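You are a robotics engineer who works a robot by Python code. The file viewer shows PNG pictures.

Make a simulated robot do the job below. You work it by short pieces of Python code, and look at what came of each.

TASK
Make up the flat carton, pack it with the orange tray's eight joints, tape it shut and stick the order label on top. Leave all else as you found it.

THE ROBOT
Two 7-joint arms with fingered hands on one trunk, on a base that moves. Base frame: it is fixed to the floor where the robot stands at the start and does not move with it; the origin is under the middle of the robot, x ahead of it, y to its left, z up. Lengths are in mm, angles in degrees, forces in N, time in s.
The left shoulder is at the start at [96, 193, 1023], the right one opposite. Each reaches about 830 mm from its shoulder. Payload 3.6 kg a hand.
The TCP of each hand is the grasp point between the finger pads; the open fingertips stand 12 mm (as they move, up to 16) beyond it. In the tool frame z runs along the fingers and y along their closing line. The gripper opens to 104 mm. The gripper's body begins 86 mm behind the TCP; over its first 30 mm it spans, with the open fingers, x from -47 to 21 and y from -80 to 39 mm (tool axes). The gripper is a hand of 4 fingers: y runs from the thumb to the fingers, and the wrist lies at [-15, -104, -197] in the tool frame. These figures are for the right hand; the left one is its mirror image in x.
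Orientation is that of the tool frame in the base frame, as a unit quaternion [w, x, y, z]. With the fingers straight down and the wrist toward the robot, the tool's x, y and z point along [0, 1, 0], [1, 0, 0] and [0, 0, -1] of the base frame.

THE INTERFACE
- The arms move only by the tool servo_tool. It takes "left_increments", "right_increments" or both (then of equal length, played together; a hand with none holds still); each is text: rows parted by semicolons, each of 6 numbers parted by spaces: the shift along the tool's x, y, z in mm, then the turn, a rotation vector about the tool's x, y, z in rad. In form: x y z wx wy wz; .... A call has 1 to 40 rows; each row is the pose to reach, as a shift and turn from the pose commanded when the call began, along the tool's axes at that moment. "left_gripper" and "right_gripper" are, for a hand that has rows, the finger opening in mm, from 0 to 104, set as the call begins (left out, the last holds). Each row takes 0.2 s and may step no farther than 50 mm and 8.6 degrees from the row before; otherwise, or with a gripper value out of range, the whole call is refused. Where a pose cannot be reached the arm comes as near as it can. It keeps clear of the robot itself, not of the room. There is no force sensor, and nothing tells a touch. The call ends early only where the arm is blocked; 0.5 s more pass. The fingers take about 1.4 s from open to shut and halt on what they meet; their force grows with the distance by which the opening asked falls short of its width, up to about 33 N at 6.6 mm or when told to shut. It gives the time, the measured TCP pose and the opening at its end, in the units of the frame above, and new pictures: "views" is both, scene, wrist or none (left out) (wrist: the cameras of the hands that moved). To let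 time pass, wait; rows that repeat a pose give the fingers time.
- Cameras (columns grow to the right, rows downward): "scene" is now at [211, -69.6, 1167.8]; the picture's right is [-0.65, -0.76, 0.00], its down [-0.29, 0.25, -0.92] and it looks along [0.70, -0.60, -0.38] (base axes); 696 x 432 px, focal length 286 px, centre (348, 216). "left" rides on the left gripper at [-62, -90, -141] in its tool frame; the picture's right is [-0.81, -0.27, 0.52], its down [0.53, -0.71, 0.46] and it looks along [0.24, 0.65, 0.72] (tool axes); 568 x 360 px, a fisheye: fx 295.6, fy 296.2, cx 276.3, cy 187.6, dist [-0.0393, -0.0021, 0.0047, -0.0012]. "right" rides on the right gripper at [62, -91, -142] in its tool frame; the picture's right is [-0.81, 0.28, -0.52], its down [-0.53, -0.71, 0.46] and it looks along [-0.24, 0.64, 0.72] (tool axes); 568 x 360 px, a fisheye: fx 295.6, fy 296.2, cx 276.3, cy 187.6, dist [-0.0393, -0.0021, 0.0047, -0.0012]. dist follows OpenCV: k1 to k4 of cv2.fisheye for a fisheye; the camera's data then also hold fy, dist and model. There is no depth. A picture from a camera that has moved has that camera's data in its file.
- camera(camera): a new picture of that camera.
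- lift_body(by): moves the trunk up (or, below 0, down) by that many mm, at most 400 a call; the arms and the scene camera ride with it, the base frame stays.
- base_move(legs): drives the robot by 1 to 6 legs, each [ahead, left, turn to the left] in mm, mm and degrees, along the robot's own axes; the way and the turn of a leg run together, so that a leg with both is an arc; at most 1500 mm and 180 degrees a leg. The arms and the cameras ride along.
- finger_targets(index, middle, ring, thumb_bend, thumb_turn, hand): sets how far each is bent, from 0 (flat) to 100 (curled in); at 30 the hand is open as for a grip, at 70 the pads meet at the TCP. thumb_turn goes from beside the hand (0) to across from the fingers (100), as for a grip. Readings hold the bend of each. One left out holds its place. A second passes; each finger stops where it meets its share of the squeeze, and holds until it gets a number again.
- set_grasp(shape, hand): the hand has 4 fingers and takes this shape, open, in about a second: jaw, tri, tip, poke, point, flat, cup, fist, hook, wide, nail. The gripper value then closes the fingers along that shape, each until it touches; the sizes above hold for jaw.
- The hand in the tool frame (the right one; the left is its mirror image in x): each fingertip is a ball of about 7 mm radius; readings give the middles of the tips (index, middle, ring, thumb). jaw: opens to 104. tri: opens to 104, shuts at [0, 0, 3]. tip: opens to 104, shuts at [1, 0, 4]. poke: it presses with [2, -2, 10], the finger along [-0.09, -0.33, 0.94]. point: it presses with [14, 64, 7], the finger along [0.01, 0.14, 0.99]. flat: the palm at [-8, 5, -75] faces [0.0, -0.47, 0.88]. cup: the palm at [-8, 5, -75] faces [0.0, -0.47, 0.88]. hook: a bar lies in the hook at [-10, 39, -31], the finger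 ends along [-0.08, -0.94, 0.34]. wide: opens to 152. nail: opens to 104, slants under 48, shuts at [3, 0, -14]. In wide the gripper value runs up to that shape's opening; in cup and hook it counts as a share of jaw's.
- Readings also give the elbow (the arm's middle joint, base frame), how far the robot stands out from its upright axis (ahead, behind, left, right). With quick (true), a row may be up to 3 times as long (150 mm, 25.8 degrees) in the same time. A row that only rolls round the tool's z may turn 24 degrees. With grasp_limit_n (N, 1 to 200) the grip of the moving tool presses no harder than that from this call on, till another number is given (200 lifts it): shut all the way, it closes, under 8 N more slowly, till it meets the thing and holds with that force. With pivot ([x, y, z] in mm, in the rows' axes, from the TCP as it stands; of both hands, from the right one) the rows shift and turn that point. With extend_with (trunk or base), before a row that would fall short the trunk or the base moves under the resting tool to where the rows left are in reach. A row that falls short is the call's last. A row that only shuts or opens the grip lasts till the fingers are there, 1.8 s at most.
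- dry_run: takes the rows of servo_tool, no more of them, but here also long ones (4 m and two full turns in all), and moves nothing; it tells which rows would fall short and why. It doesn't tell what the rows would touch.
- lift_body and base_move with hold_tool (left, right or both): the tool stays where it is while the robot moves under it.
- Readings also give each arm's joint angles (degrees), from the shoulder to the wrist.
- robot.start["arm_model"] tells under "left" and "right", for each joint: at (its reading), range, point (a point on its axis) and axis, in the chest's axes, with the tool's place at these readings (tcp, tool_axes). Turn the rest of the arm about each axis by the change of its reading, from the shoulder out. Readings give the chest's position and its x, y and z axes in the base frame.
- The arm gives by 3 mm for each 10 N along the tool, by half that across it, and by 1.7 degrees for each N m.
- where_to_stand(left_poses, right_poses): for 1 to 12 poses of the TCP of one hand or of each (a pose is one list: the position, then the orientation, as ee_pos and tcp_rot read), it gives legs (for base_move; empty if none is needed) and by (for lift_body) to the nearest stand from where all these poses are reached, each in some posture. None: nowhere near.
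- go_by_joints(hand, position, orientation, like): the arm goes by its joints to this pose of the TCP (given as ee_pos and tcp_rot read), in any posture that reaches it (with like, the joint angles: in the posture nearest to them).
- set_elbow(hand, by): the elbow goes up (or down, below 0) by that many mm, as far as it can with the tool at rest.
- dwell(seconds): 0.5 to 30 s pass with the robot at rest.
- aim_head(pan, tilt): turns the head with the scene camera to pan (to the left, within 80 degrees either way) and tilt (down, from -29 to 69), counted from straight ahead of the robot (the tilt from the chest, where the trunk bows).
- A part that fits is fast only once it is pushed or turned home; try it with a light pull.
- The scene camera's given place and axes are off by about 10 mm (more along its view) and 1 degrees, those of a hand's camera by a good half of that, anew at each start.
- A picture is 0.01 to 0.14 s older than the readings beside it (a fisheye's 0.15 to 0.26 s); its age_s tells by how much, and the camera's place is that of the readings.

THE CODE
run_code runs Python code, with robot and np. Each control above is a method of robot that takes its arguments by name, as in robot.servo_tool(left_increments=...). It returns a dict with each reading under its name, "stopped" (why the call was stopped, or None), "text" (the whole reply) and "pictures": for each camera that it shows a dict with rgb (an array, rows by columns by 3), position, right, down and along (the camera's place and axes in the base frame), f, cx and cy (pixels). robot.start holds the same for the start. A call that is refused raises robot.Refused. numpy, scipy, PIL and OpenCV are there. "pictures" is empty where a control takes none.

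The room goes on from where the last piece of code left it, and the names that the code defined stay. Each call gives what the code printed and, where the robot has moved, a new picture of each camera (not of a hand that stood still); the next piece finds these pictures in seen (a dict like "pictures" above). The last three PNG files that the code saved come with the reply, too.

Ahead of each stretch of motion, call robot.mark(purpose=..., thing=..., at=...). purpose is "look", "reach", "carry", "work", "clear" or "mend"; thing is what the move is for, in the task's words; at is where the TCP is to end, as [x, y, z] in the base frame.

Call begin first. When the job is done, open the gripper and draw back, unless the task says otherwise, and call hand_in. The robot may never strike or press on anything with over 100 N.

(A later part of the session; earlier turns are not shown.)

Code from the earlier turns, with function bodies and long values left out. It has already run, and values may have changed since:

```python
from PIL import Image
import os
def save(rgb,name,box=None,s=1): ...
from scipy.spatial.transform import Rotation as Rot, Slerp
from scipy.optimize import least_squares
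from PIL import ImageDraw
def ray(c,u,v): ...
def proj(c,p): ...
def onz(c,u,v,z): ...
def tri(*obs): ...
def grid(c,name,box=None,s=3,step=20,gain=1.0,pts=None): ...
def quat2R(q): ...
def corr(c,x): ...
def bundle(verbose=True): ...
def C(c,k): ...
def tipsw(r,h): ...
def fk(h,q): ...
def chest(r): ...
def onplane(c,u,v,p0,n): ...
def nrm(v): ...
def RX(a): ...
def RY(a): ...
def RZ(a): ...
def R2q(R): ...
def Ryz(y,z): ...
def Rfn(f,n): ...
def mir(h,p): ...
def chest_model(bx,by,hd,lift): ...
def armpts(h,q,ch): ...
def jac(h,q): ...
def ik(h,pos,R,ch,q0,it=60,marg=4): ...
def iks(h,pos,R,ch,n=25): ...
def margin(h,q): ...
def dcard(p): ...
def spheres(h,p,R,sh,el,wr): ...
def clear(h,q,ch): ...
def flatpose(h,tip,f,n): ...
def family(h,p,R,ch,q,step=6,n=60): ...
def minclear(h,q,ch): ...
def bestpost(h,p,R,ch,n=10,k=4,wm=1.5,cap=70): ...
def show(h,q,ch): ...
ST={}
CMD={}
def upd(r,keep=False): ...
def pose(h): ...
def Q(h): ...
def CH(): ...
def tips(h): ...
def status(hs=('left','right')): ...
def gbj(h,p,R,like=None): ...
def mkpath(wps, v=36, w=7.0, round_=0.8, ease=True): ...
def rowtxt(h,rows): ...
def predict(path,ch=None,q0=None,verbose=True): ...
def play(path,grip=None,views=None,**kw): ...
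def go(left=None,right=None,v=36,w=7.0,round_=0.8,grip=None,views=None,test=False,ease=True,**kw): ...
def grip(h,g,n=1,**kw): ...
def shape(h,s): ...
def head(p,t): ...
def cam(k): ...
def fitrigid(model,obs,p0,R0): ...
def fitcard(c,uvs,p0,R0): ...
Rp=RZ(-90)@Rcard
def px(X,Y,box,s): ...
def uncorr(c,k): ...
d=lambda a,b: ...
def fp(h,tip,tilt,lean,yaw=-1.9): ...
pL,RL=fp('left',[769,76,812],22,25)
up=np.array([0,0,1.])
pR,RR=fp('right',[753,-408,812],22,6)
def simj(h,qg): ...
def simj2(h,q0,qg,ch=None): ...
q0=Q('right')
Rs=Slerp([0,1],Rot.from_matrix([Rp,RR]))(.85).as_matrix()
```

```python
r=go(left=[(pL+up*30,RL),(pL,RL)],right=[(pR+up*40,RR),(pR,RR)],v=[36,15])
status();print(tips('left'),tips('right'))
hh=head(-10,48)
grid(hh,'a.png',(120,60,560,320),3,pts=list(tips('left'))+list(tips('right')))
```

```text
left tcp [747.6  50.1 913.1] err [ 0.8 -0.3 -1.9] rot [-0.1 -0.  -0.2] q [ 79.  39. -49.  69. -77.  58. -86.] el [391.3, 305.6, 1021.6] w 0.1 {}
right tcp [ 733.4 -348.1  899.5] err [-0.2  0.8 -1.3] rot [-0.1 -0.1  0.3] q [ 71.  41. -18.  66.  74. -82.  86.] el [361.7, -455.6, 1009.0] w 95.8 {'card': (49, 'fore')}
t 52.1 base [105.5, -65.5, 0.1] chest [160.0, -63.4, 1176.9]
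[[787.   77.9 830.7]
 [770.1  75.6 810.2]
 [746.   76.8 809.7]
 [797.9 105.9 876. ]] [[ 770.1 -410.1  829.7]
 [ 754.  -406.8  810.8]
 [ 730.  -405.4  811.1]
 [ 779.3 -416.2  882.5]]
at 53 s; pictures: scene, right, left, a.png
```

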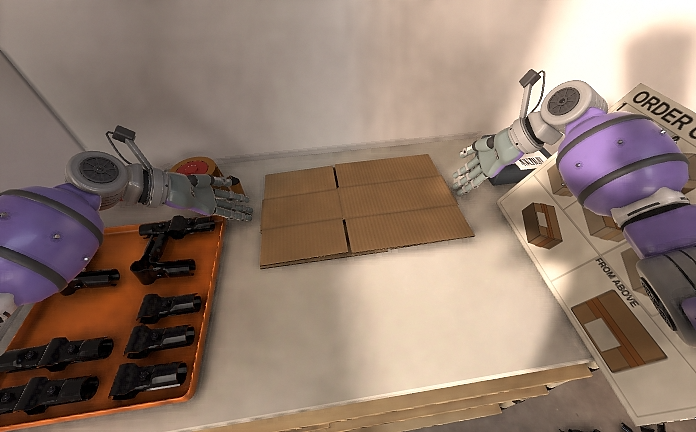

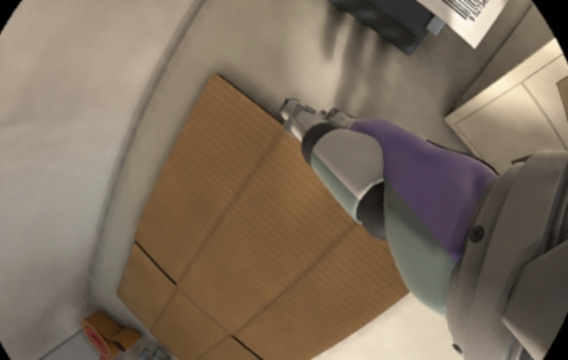

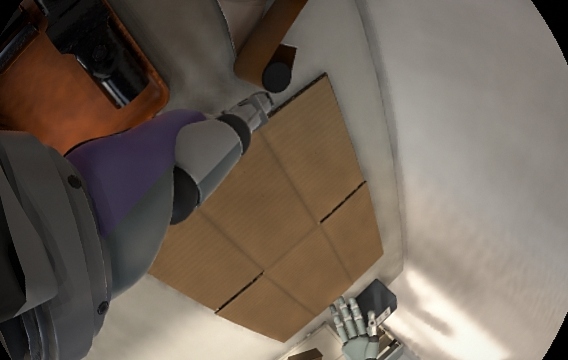

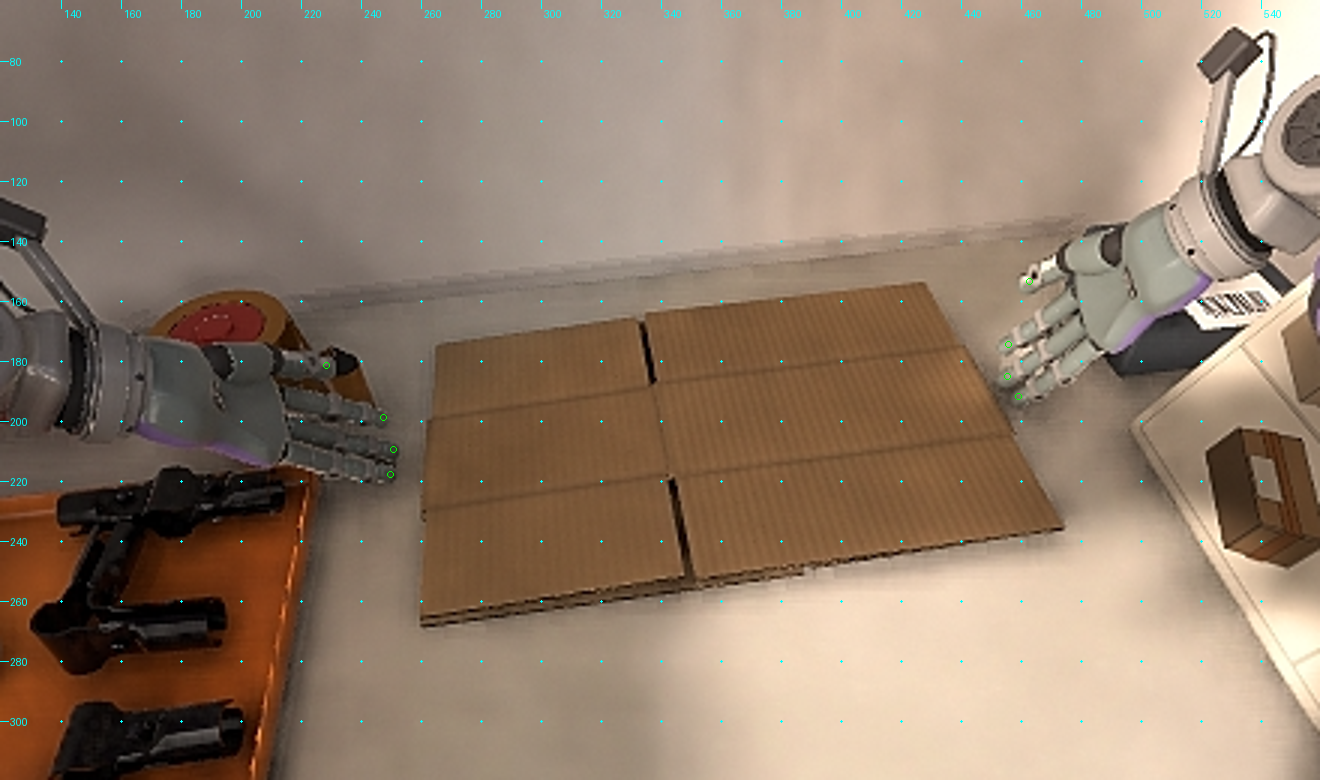

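```python
H8=hh
r=go(left=[(pL+[0,-11,-6],RL)],right=[(pR+[0,11,-5],RR)],v=6)
status();print(tips('left'),tips('right'))
```

```text
left tcp [747.1  40.1 910.3] err [0.3 0.7 1.3] rot [ 0.6 -0.5  0. ] q [ 79.  38. -50.  70. -79.  57. -85.] el [391.8, 303.5, 1019.2] w 0.1 {}
right tcp [ 733.1 -339.9  896.9] err [-0.5 -2.   1.1] rot [-0.8 -0.3  0.1] q [ 70.  40. -19.  68.  73. -81.  88.] el [360.5, -451.9, 1006.4] w 95.8 {'card': (50, 'fore')}
t 54.9 base [105.5, -65.5, 0.1] chest [160.0, -63.5, 1178.1]
[[786.8  69.4 827.1]
 [772.2  65.2 809.4]
 [747.1  66.4 809.1]
 [797.5  96.4 874.3]] [[ 769.8 -402.8  827.9]
 [ 754.3 -399.9  809. ]
 [ 729.7 -398.1  809.1]
 [ 778.7 -408.4  880.8]]
at 55 s; pictures: scene, right, left
```

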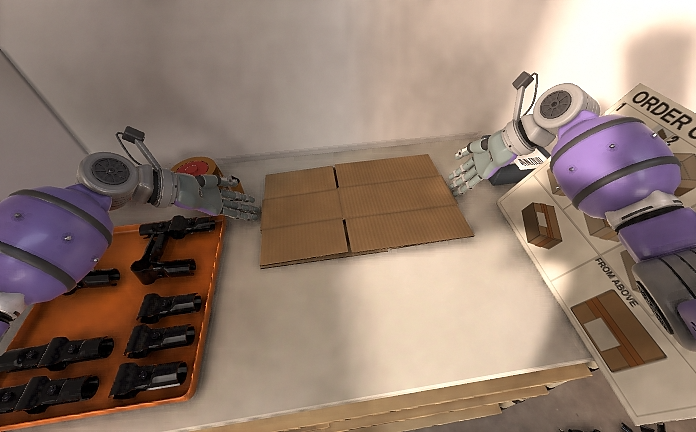

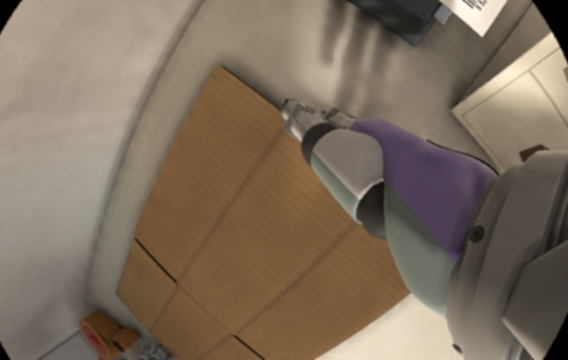

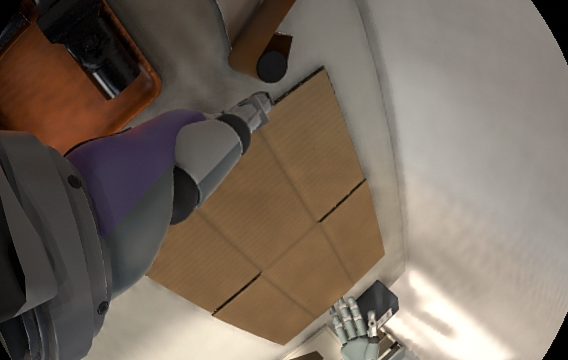

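```python
ZT=801.
def arcR(th,rad=180,lag=0):
    t=np.radians(th);y=-206-rad*np.cos(t)-8.5;z=803+rad*np.sin(t)-3-lag
    return fp('right',[753+0.033*(y+400),y,max(z,809.5)],22,6)
pL1=(pL+[0,-16,-2.5],RL)
robot.mark(purpose="work",thing="flat carton: squeeze it open",at=[float(x) for x in arcR(45)[0]])
ths=[3,8,15,25,35,45]
r=go(left=[pL1]*len(ths),right=[arcR(t,172,lag=t/6) for t in ths],v=[5,9,12,16,18,18],round_=0.4)
status();print(tips('left'),tips('right'))
```

```text
left tcp [749.6  40.4 913.9] err [2.8 6.  1.4] rot [ 2.5 -0.9  0.5] q [ 80.  38. -51.  71. -81.  56. -82.] el [391.8, 306.0, 1025.0] w 0.1 {}
right tcp [ 734.1 -286.6 1003.3] err [-1.6 -9.6  0.4] rot [-3.2 -0.2 -0.7] q [ 79.  39. -21.  81.  70. -92. 106.] el [390.0, -449.0, 1034.8] w 95.8 {'card': (68, 'fore')}
t 58.0 base [105.5, -65.5, 0.1] chest [158.9, -65.3, 1177.2]
[[788.8  72.8 832.6]
 [774.7  76.4 809.4]
 [751.4  75.7 812.1]
 [799.8  98.3 880.2]] [[ 769.8 -352.9  937.1]
 [ 754.  -357.9  916. ]
 [ 728.5 -356.5  918.4]
 [ 778.8 -356.3  990.1]]
at 58 s; pictures: scene, right, left
```

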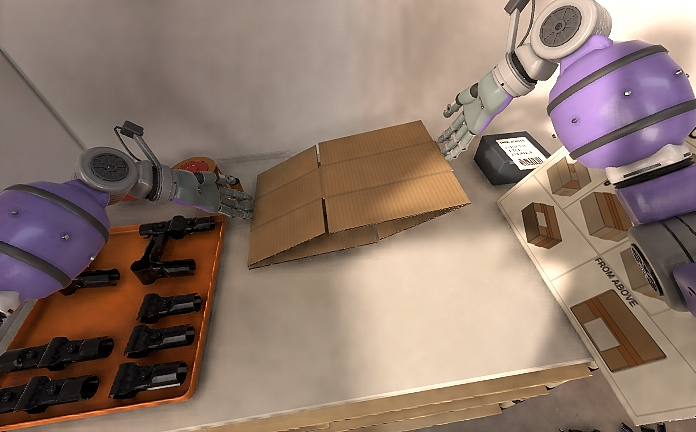

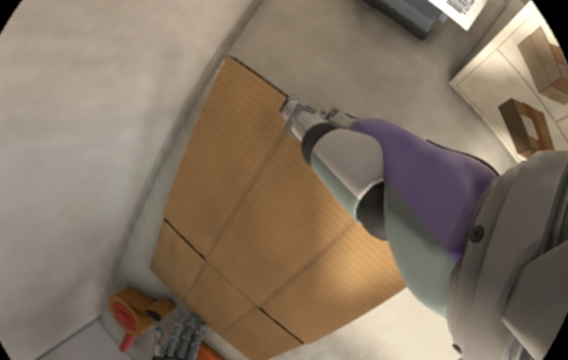

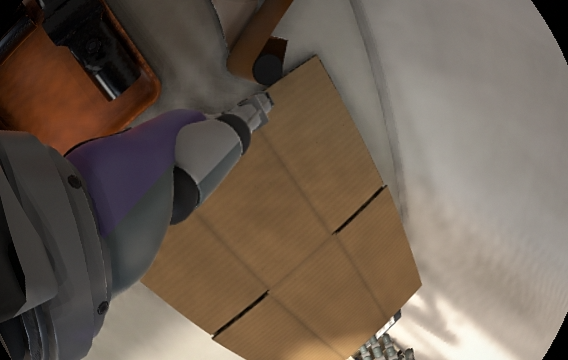

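```python
hh=C(seen['scene'],'scene');grid(hh,'a.png',(200,70,520,290),4.5,pts=list(tips('left'))+list(tips('right')))
ll=C(seen['left'],'left');grid(ll,'b.png',(180,160,450,360),4,pts=list(tips('right')))
rr=C(seen['right'],'right');grid(rr,'c.png',(130,30,400,360),3.5,pts=list(tips('left')))
```

```text
at 58 s; pictures: a.png, b.png, c.png
```

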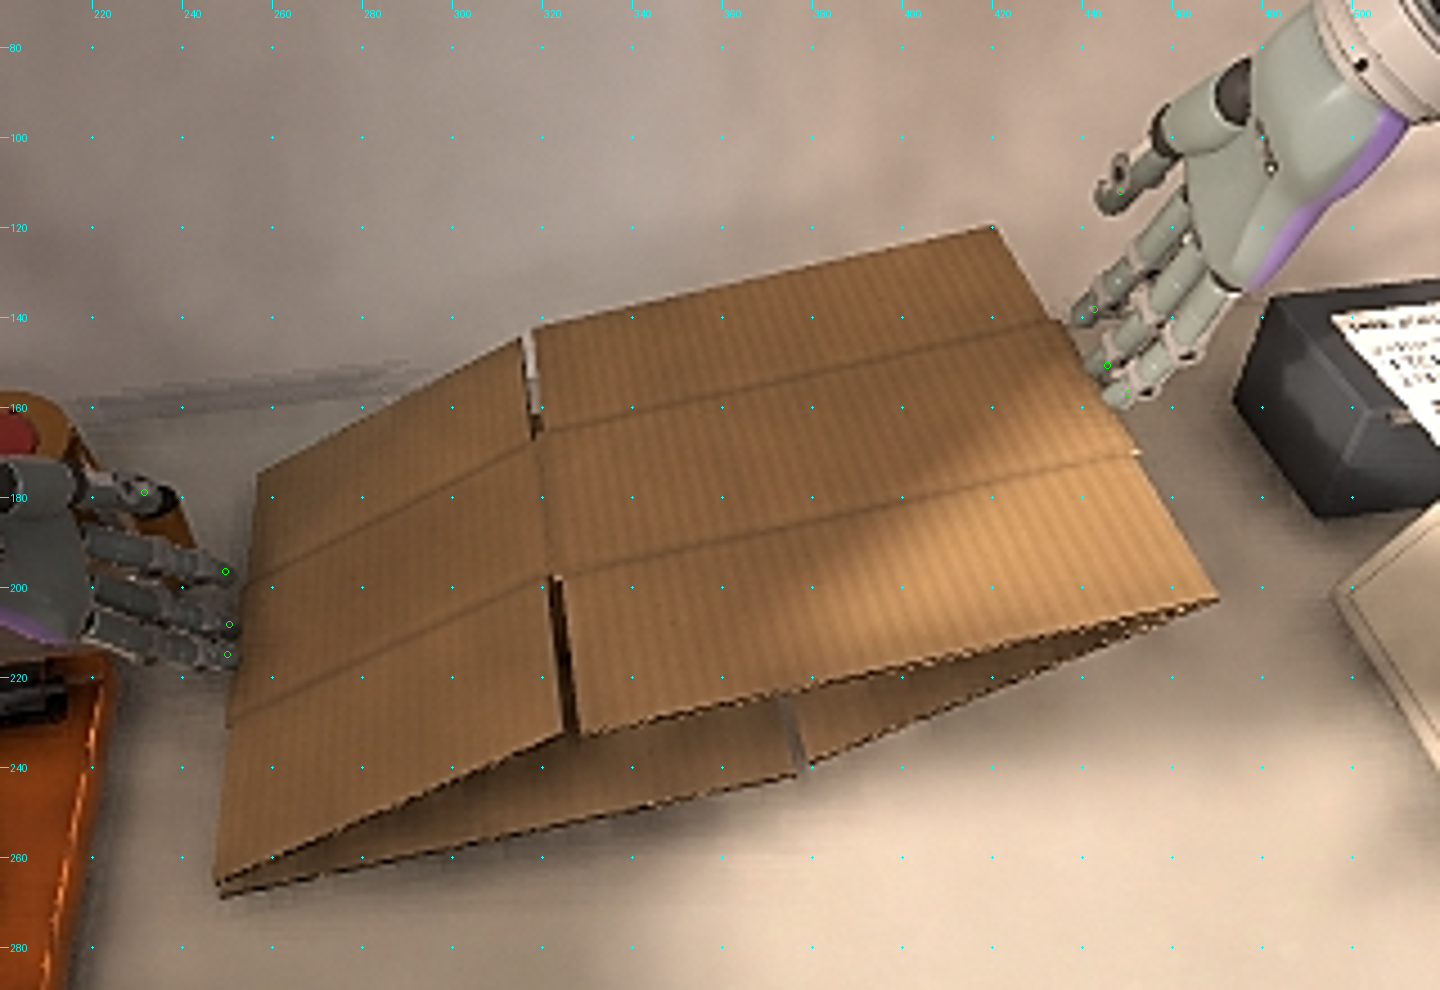

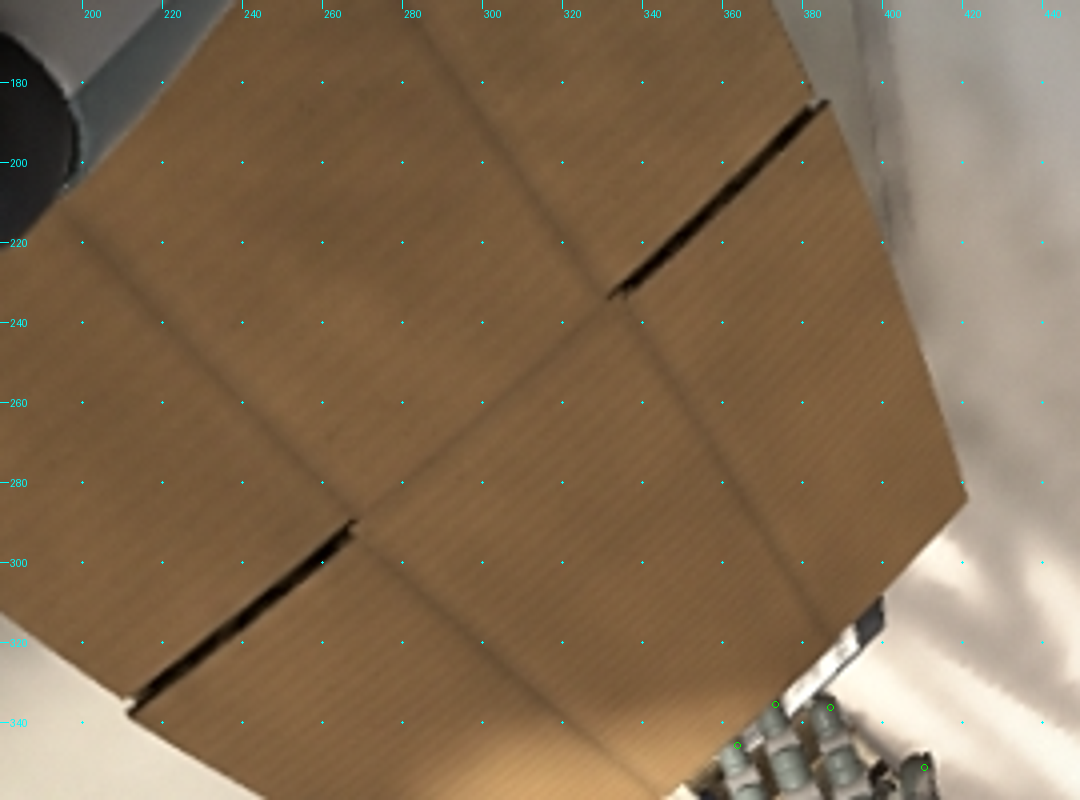

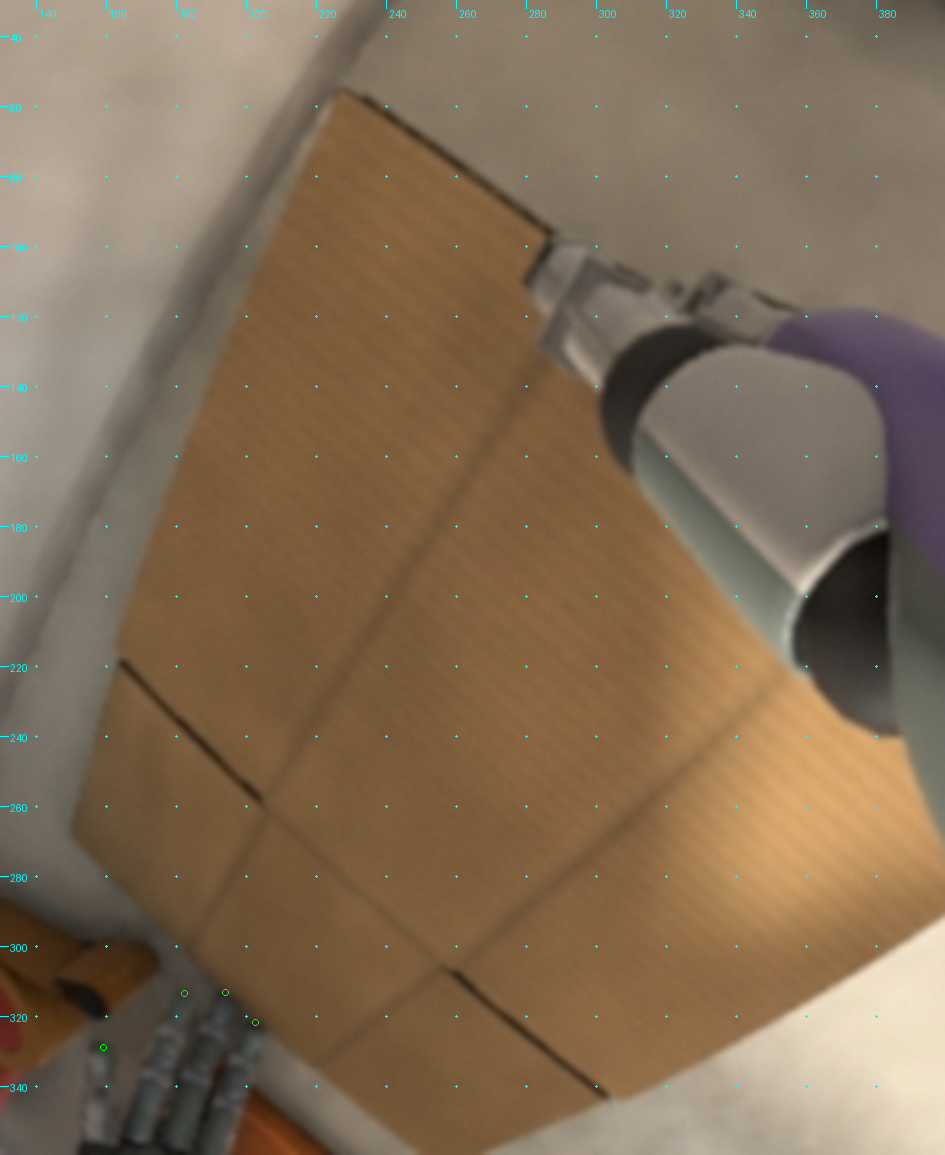

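```python
BL_,BW_,BH_,BF_=260.,180.,100.,90.
def bcorn(th):
    t=np.radians(th);return dict(A=np.array([0,0.]),D=np.array([BL_,0]),C=np.array([BL_+BW_*np.cos(t),BW_*np.sin(t)]),B=np.array([BW_*np.cos(t),BW_*np.sin(t)]))
def bpt(name,th,fl=None):
    # 'A+' corner on the + crease; 'AB+' tip corner of flap on wall AB, at the A end, + side; fl: {'AB+':deg folded inward}
    c=bcorn(th);sg=1 if name[-1]=='+' else -1
    if len(name)==2: return np.r_[c[name[0]],sg*BH_/2]
    a,b=c[name[0]],c[name[1]];d=nrm(b-a);mid=sum(c.values())/4;n=np.array([-d[1],d[0]]);n*=np.sign(n@(mid-a))
    key=''.join(sorted(name[:2]))+name[-1];f=np.radians((fl or {}).get(key,0))
    return np.r_[a+3*d+n*BF_*np.sin(f),sg*(BH_/2+BF_*np.cos(f))]
BOX=dict(p=np.array([760,68,810.]),R=np.array([[0,-1,0],[0,0,1],[-1,0,0.]]).T,th=24.,fl={})
def bw(name,B=None): B=B or BOX;return B['p']+B['R']@bpt(name,B['th'],B['fl'])
def fitbox(obs,free=(),flat=False,fixth=None,verbose=True):
    # flat: keep the tilt and height as they are (only x,y,yaw)
    B0=dict(BOX)
    def mk(x):
        B=dict(B0);B['p']=B0['p']+(x[:3]*[1,1,0] if flat else x[:3]);B['R']=Rot.from_rotvec(x[3:6]*[0,0,1] if flat else x[3:6]).as_matrix()@B0['R'];B['th']=x[6] if fixth is None else fixth
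        B['fl']=dict(B0['fl']);B['fl'].update({k:x[7+i] for i,k in enumerate(free)});return B
    s=least_squares(lambda x:np.concatenate([proj(c,bw(n,mk(x)))-uv for c,n,uv in obs]),np.r_[np.zeros(6),B0['th'],[B0['fl'].get(k,0) for k in free]],loss='soft_l1')
    BOX.update(mk(s.x))
    if verbose: print('th',round(BOX['th'],1),'rms',round(np.sqrt(np.mean(s.fun**2)),2),{k:round(v) for k,v in BOX['fl'].items()},{k:np.round((bw(k+'+')+bw(k+'-'))/2).tolist() for k in 'ABCD'},'axis',np.round(BOX['R'][:,2],2).tolist())
def boxlines(B=None):
    L=[]
    for s in '+-':
        for a,b in('AB','BC','CD','AD'):
            L+=[(a+s,b+s),(a+s,a+b+s),(a+b+s,b+a+s),(b+a+s,b+s)]
    L+=[(k+'+',k+'-') for k in 'ABCD']
    return [(bw(a,B),bw(b,B)) for a,b in L]
def overlay(c,name,lines,box=None,s=3,gain=1.0,pts=None,step=20):
    grid(c,name,box,s,step,gain,pts);im=Image.open(name);d=ImageDraw.Draw(im);box=box or (0,0)
    for a,b in lines:
        ps=[a+(b-a)*t for t in np.linspace(0,1,9)]
        if min((p-c['position'])@c['along'] for p in ps)<5: continue
        d.line([tuple((proj(c,p)+.5-box[:2])*s) for p in ps],fill=(0,255,0))
    im.save(name)
def ob(c,box,s,**kw): return [(c,k.replace('p','+').replace('m','-'),np.array(px(*v,box,s))) for k,v in kw.items()]
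obs=ob(hh,(200,70),4.5,ABp=(214,882),ABm=(258,474),BAp=(563,731),BCp=(580,737),CBp=(1220,599),CBm=(995,226),BCm=(533,329),Cm=(1060,320),Cp=(1140,451),Bp=(557,575),Bm=(538,438),Ap=(224,727),DAp=(797,774))
obs+=ob(ll,(180,160),4,Bp=(356,525),Bm=(615,293),CBm=(968,499),BCm=(829,101),BCp=(128,713))+ob(rr,(130,30),3.5,CBm=(341,88),Bm=(263,802),Bp=(450,972),ABm=(71,832))
fitbox(obs);print(tips('right')[1],tips('left')[1])
```

```text
th 6.5 rms 2.96 {} {'A': [761.0, 77.0, 802.0], 'B': [753.0, -93.0, 861.0], 'C': [742.0, -347.0, 916.0], 'D': [750.0, -177.0, 858.0]} axis [-1.0, 0.04, -0.01]
[ 754.  -357.9  916. ] [774.7  76.4 809.4]
at 58 s; pictures: none, as the robot has not moved
```

```python
def fitbox(obs,free=(),flat=False,fixth=None,verbose=True):
    B0=dict(BOX)
    def mk(x):
        B=dict(B0);B['p']=B0['p']+(x[:3]*[1,1,0] if flat else x[:3]);B['R']=Rot.from_rotvec(np.radians(x[3:6]*[0,0,1] if flat else x[3:6])).as_matrix()@B0['R'];B['th']=x[6] if fixth is None else fixth
        B['fl']=dict(B0['fl']);B['fl'].update({k:x[7+i] for i,k in enumerate(free)});return B
    f=lambda x:np.concatenate([proj(c,bw(n,mk(x)))-uv for c,n,uv in obs])
    s=least_squares(f,np.r_[np.zeros(6),B0['th'],[B0['fl'].get(k,0) for k in free]])
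    s=least_squares(f,s.x,loss='soft_l1')
    BOX.update(mk(s.x))
    if verbose:
        print('th',round(BOX['th'],1),'rms',round(np.sqrt(np.mean(s.fun**2)),2),{k:round(v) for k,v in BOX['fl'].items()},{k:np.round((bw(k+'+')+bw(k+'-'))/2).tolist() for k in 'ABCD'},'axis',np.round(BOX['R'][:,2],2).tolist())
        e=np.linalg.norm(s.fun.reshape(-1,2),axis=1);print('  off:',[(obs[i][1],round(e[i],1)) for i in np.where(e>2.5)[0]])
BOX.update(p=np.array([760,68,810.]),R=np.array([[0,-1,0],[0,0,1],[-1,0,0.]]).T,th=24.)
fitbox(obs)
overlay(hh,'a.png',boxlines(),(200,70,520,290),4.5)
```

```text
th 6.5 rms 2.96 {} {'A': [761.0, 77.0, 802.0], 'B': [753.0, -93.0, 861.0], 'C': [742.0, -347.0, 916.0], 'D': [750.0, -177.0, 858.0]} axis [-1.0, 0.04, -0.01]
  off: [('BA+', np.float64(8.8)), ('BC+', np.float64(6.4)), ('BC-', np.float64(6.8)), ('B+', np.float64(7.4)), ('B-', np.float64(6.6)), ('DA+', np.float64(7.5)), ('B-', np.float64(3.9)), ('BC-', np.float64(3.6)), ('CB-', np.float64(3.9))]
at 58 s; pictures: a.png
```

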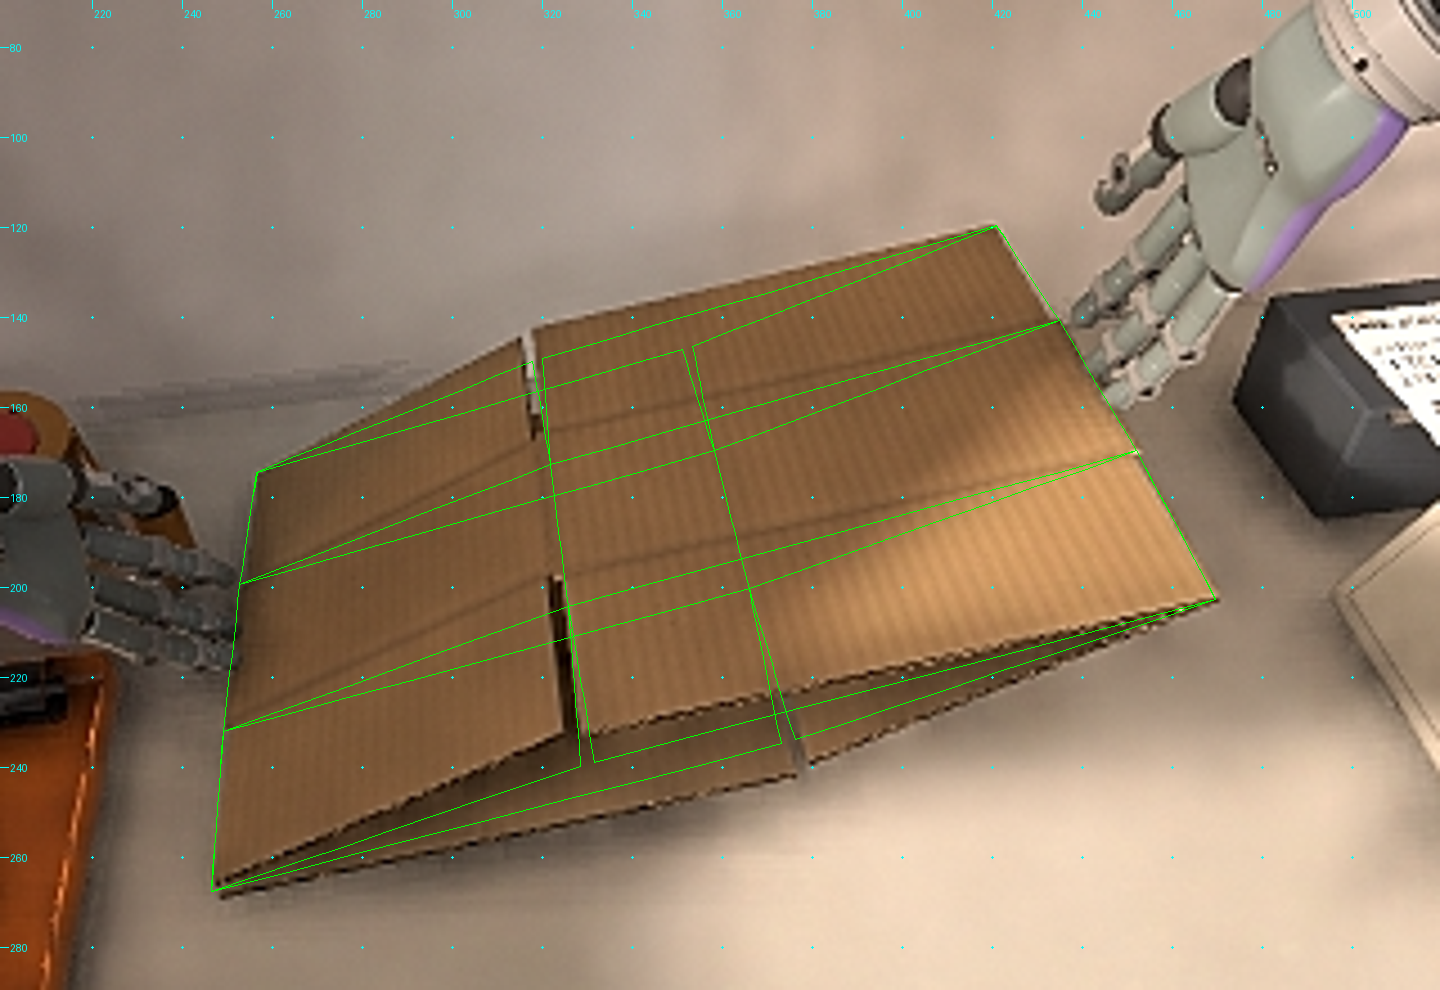

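```python
from collections import defaultdict
D_=defaultdict(list)
for c,n,uv in obs: D_[n].append((c,*uv))
for n,o in D_.items():
    if len(o)>1: print(n,tri(*o))
BOX.update(p=np.array([760,68,810.]),R=np.array([[0,-1,0],[0,0,1],[-1,0,0.]]).T,th=24.)
fitbox(obs[:13])
print([(n,np.round(proj(c,bw(n))-uv).tolist()) for c,n,uv in obs[13:]])
```

```text
AB- (array([897.5,  67.6, 807.5]), [1.5, 1.5])
BC+ (array([619. , -84.3, 866. ]), [3.3, 3.3])
CB- (array([ 883.8, -351.3,  916.5]), [1.6, 2.6, 2.5])
BC- (array([890.6, -96.2, 872.5]), [9.5, 9.5])
B+ (array([705.7, -90.4, 864.4]), [10.1, 5.0, 7.3])
B- (array([804.8, -93.9, 863.7]), [11.3, 6.8, 6.6])
th 17.4 rms 0.62 {} {'A': [757.0, 74.0, 807.0], 'B': [750.0, -89.0, 883.0], 'C': [740.0, -346.0, 918.0], 'D': [747.0, -184.0, 842.0]} axis [-1.0, 0.04, 0.0]
  off: []
[('B+', [9.0, 15.0]), ('B-', [14.0, 11.0]), ('CB-', [0.0, 1.0]), ('BC-', [15.0, 7.0]), ('BC+', [5.0, 17.0]), ('CB-', [3.0, 5.0]), ('B-', [-10.0, 12.0]), ('B+', [-9.0, 12.0]), ('AB-', [1.0, -0.0])]
at 58 s; pictures: none, as the robot has not moved
```

```python
r=upd(robot.dwell(seconds=0.5),keep=True);status();print(tips('left'),tips('right'))
```

```text
left tcp [749.9  40.9 912.1] err [ 3.1  6.5 -0.4] rot [ 2.4 -0.8  0.8] q [ 80.  38. -51.  71. -81.  56. -82.] el [391.7, 302.6, 1022.3] w 0.1 {}
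right tcp [ 733.8 -281.8 1005.6] err [-1.9 -4.8  2.7] rot [-2.  -0.2 -0.4] q [ 79.  39. -21.  81.  71. -91. 106.] el [388.7, -442.5, 1032.4] w 95.8 {}
t 59.1 base [105.5, -65.5, 0.1] chest [158.6, -63.5, 1178.3]
[[788.8  73.4 830.7]
 [773.5  71.8 809.4]
 [749.7  70.3 811.5]
 [799.8  99.  878.3]] [[ 769.8 -346.5  938. ]
 [ 753.7 -335.4  922.2]
 [ 729.  -335.6  921.9]
 [ 778.8 -351.   991. ]]
at 59 s; pictures: scene, right
```

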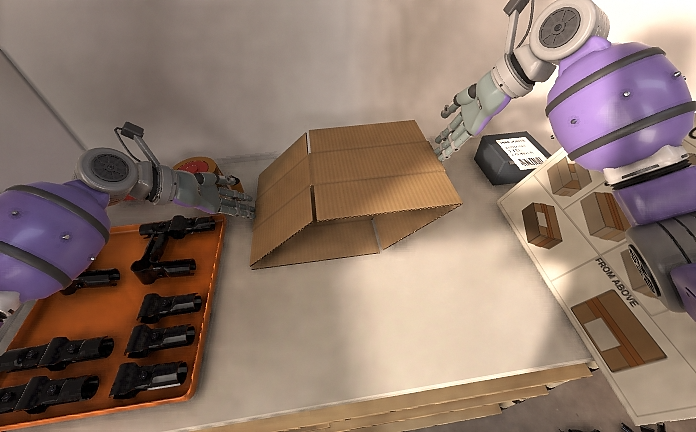

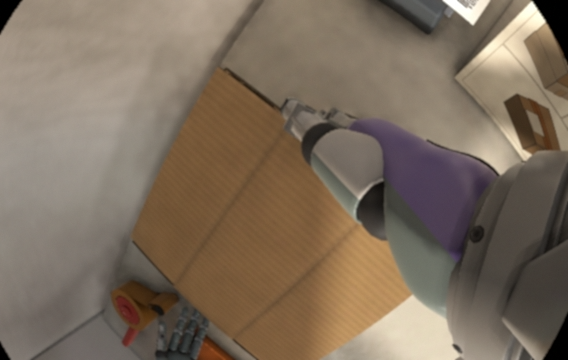

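```python
hh=C(seen['scene'],'scene');grid(hh,'a.png',(200,70,520,290),4.5,pts=list(tips('left'))+list(tips('right')))
ll=cam('left');grid(ll,'b.png',(180,160,450,360),4,pts=list(tips('right')))
print(ST['right_fingertips'],ST['right_bend'],ST['left_fingertips'],ST['left_bend'])
```

```text
[[11.8, 96.3, -25.4], [-9.8, 99.8, -13.0], [-32.7, 92.3, -18.3], [40.4, 56.2, -47.3]] [0.0, 5.0, 6.0, 71.0, 0.0] [[-10.9, 93.0, -20.8], [11.1, 107.4, -20.3], [32.6, 97.0, -22.7], [-41.3, 55.4, -47.3]] [1.0, 0.0, 1.0, 70.0, 0.0]
at 60 s; pictures: a.png, b.png
```

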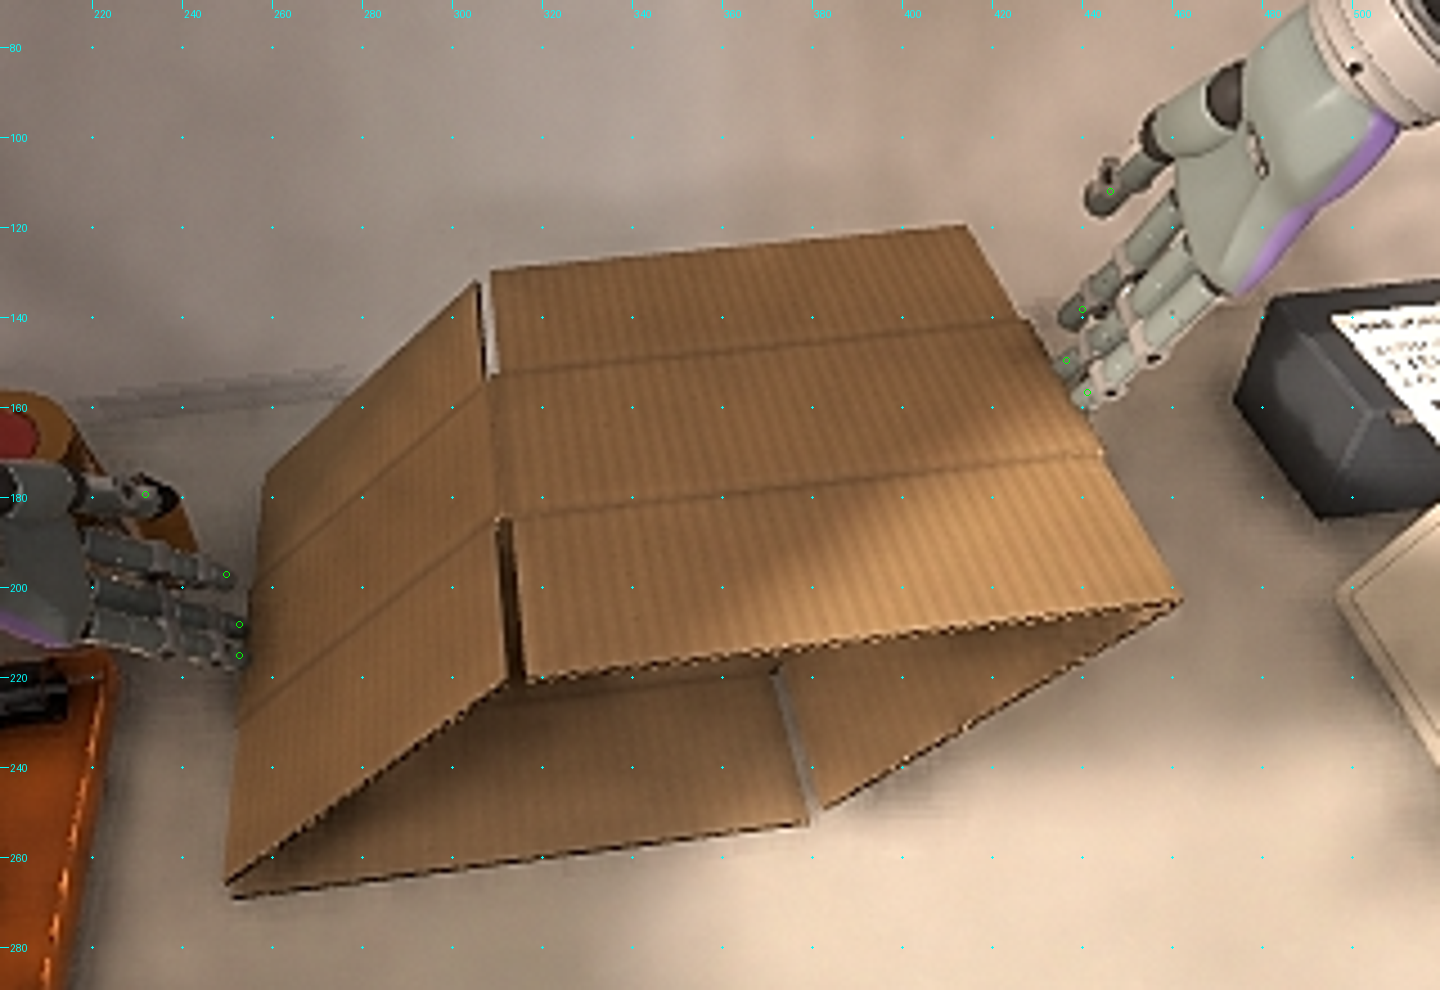

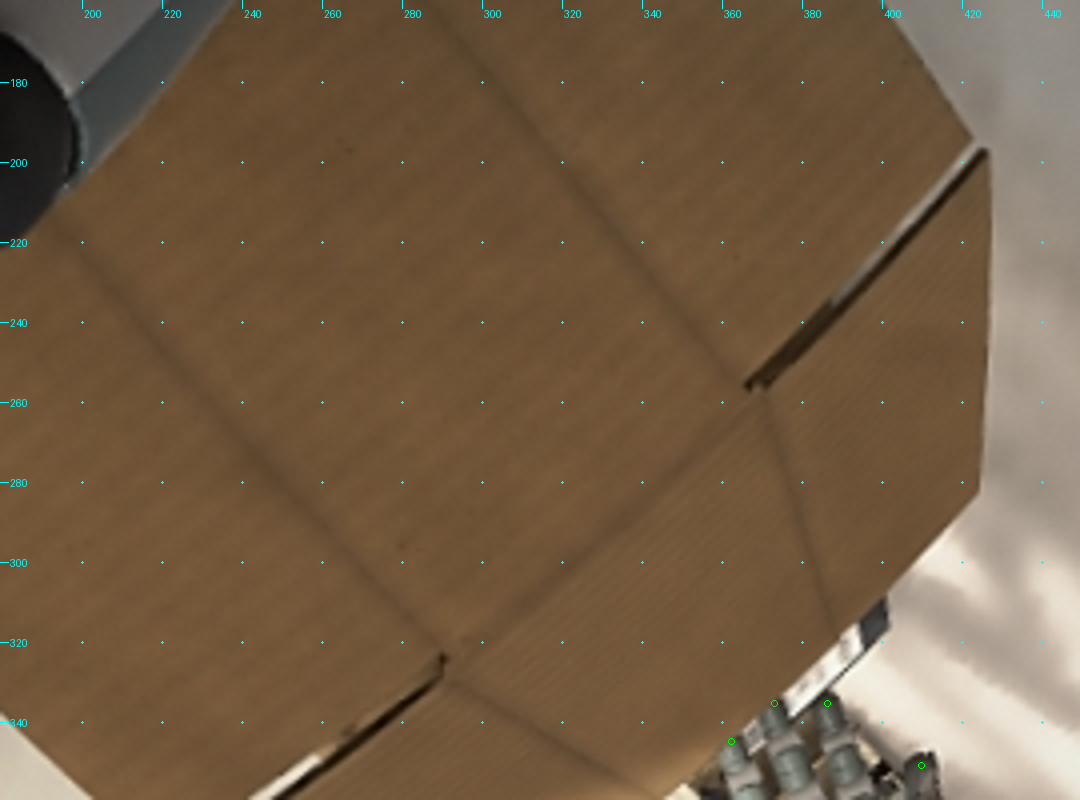

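```python
def arcR(th,rad=176,D=-196):
    t=np.radians(th);y=D-rad*np.cos(t)-5;z=802.5+rad*np.sin(t)
    return fp('right',[753+0.033*(y+400),y,z],22,6)
print(CMD['right'][0],arcR(42)[0])
ths=[52,64,76,88,98,106]
robot.mark(purpose="work",thing="flat carton: squeeze it open",at=[float(x) for x in arcR(106)[0]])
r=go(right=[arcR(t) for t in ths],v=14,round_=0.6)
status();print(tips('left'),tips('right'),ST['right_bend'])
```

```text
[ 735.7 -277.  1002.9] [ 735.9 -272.7 1009. ]
left tcp [747.6  33.3 910.3] err [ 0.8 -1.1 -2.2] rot [ 0.4 -0.1  0.1] q [ 79.  38. -50.  70. -79.  56. -84.] el [391.4, 301.7, 1018.3] w 0.1 {'table': (69, 'palm')}
right tcp [ 739.5  -93.9 1061.3] err [-2.3 -0.5  0.9] rot [-0.4  0.   0.2] q [ 90.  21. -32.  86.  62. -93. 128.] el [450.9, -353.7, 1048.0] w 95.8 {}
t 63.5 base [105.5, -65.5, 0.1] chest [159.8, -63.9, 1177.3]
[[786.9  65.1 825.8]
 [769.3  57.9 808.7]
 [746.5  59.2 808.7]
 [797.7  89.6 873.9]] [[ 776.  -156.2  991.7]
 [ 760.5 -153.7  972.9]
 [ 735.2 -152.9  972.7]
 [ 785.2 -162.1 1044.5]] [0.0, 0.0, 0.0, 71.0, 0.0]
at 63 s; pictures: scene, right, left
```

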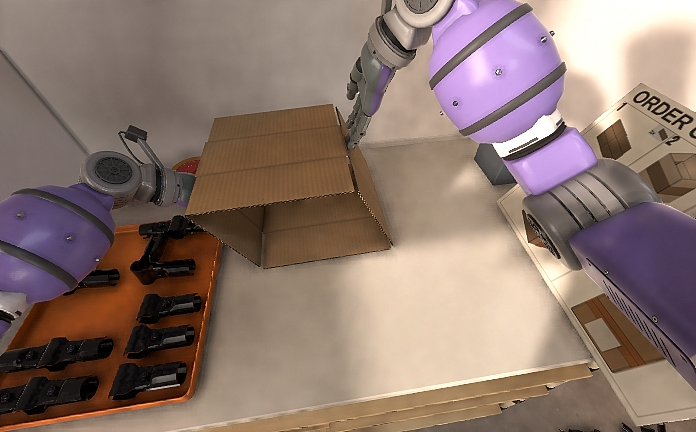

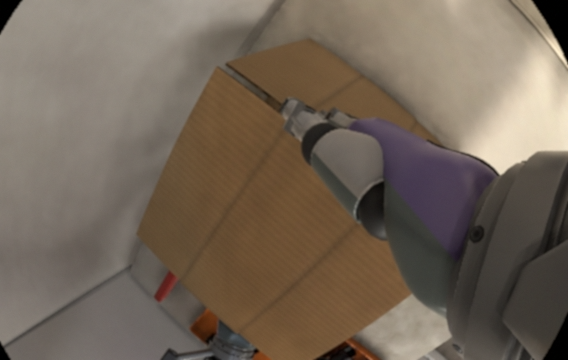

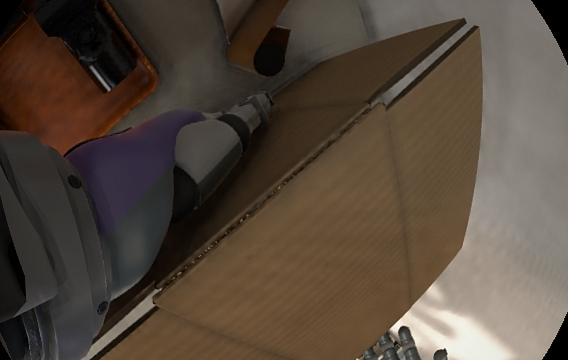

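```python
robot.mark(purpose="clear",thing="carton sleeve")
r=go(right=[fp('right',[758,-205,975],22,6),fp('right',[757,-262,960],22,6)],v=18)
status();print(tips('left'),tips('right'),ST['right_bend'])
```

```text
left tcp [747.5  33.7 911.9] err [ 0.7 -0.7 -0.6] rot [ 0.1 -0.2  0.1] q [ 79.  38. -50.  70. -79.  56. -84.] el [391.4, 301.7, 1018.3] w 0.1 {'table': (69, 'palm')}
right tcp [ 736.4 -203.4 1046.5] err [-1.2 -0.5 -2.3] rot [-0.3 -0.2  0.1] q [ 84.  32. -24.  86.  68. -94. 117.] el [417.1, -412.5, 1041.1] w 0.1 {}
t 65.8 base [105.5, -65.5, 0.1] chest [159.5, -64.0, 1177.3]
[[787.3  67.6 826.4]
 [770.5  58.7 809. ]
 [747.3  60.2 809.3]
 [797.7  89.8 875.2]] [[ 773.  -265.8  977. ]
 [ 756.3 -265.4  958.4]
 [ 732.4 -261.9  959.3]
 [ 782.  -271.7 1029.8]] [0.0, 0.0, 0.0, 71.0, 0.0]
at 66 s; pictures: scene, right
```

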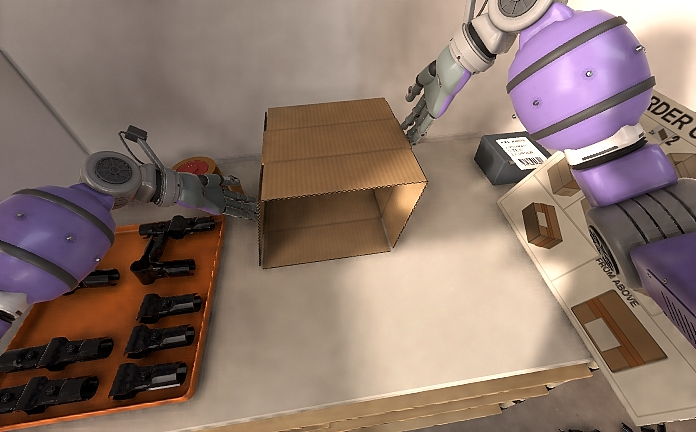

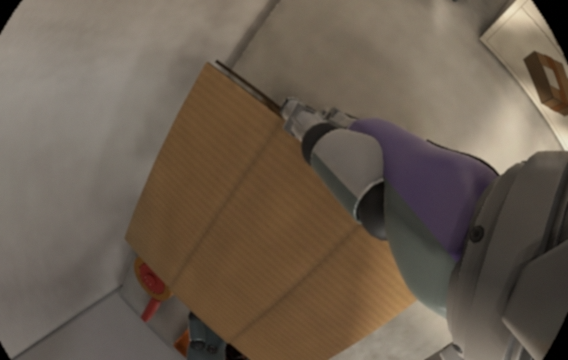

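```python
r=go(right=[fp('right',[755,-325,935],22,6)],v=14)
status(['right']);print(tips('right'),ST['right_bend'])
hh=cam('scene');grid(hh,'a.png',(200,70,520,290),4.5,pts=list(tips('left'))+list(tips('right')))
```

```text
right tcp [ 734.7 -264.6 1023.6] err [-0.9  1.3 -0.2] rot [-0.3 -0.1  0.2] q [ 81.  38. -21.  82.  72. -92. 108.] el [397.7, -440.8, 1039.4] w 95.9 {}
t 67.6 base [105.5, -65.5, 0.1] chest [159.5, -64.0, 1177.4]
[[ 769.8 -326.   954. ]
 [ 754.4 -324.4  935.2]
 [ 730.6 -323.   936.4]
 [ 780.4 -332.8 1006.7]] [0.0, 0.0, 0.0, 71.0, 0.0]
at 68 s; pictures: scene, right, a.png
```

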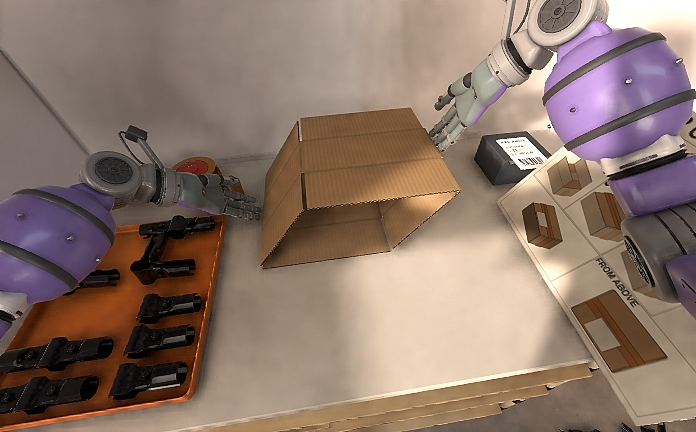

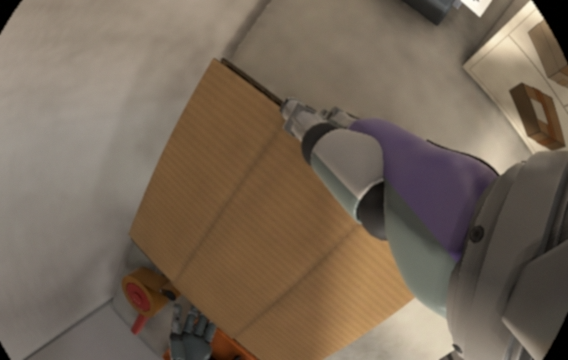

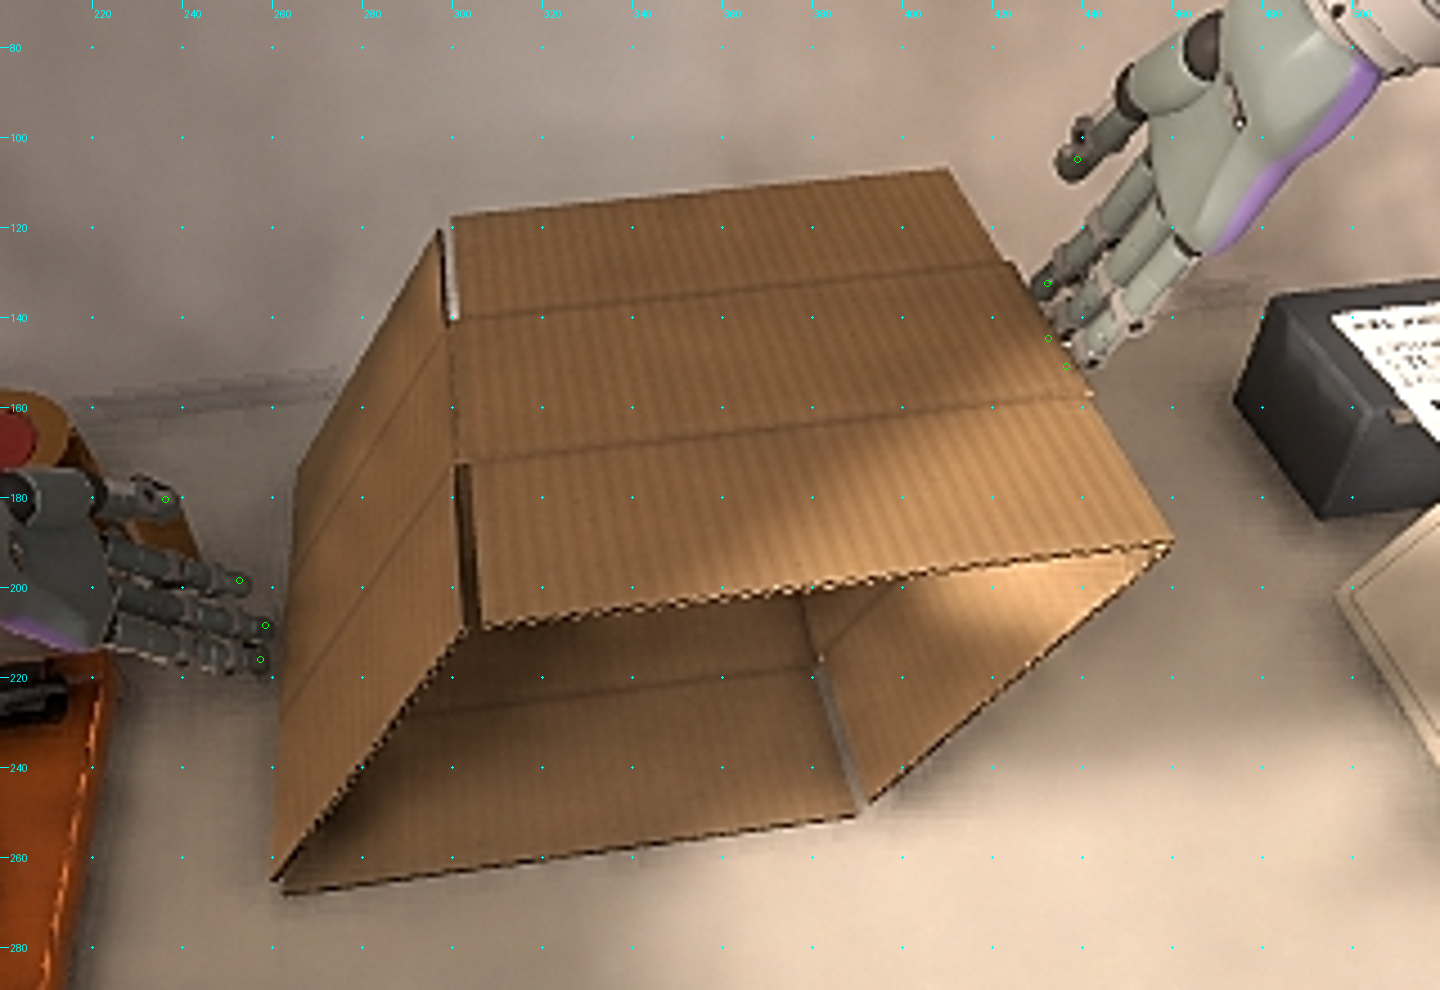

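```python
obs=ob(hh,(200,70),4.5,ABp=(272,880),ABm=(297,470),BAp=(466,631),BCp=(481,630),CBp=(1175,540),CBm=(948,168),BCm=(452,216),BAm=(437,229),Cm=(1014,260),Cp=(1092,393),Bp=(462,463),Bm=(452,322),DAp=(857,816),DCp=(868,803),Dp=(820,660))
BOX['th']=50;fitbox(obs)
print(sorted(os.listdir('pics'))[-40:])
```

```text
th 53.9 rms 0.59 {} {'A': [753.0, 49.0, 807.0], 'B': [749.0, -57.0, 952.0], 'C': [742.0, -317.0, 953.0], 'D': [745.0, -211.0, 807.0]} axis [-1.0, 0.03, -0.0]
  off: []
['051_left.json', '051_left.png', '051_right.json', '051_right.png', '051_scene.json', '051_scene.png', '053_left.json', '053_left.png', '053_right.json', '053_right.png', '053_scene.json', '053_scene.png', '055_left.json', '055_left.png', '055_right.json', '055_right.png', '055_scene.json', '055_scene.png', '056_left.json', '056_left.png', '058_left.json', '058_left.png', '058_right.json', '058_right.png', '058_scene.json', '058_scene.png', '060_left.json', '060_left.png', '060_right.json', '060_right.png', '060_scene.json', '060_scene.png', '062_scene.json', '062_scene.png', '063_left.json', '063_left.png', '063_right.json', '063_right.png', '063_scene.json', '063_scene.png']
at 68 s; pictures: none, as the robot has not moved
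```

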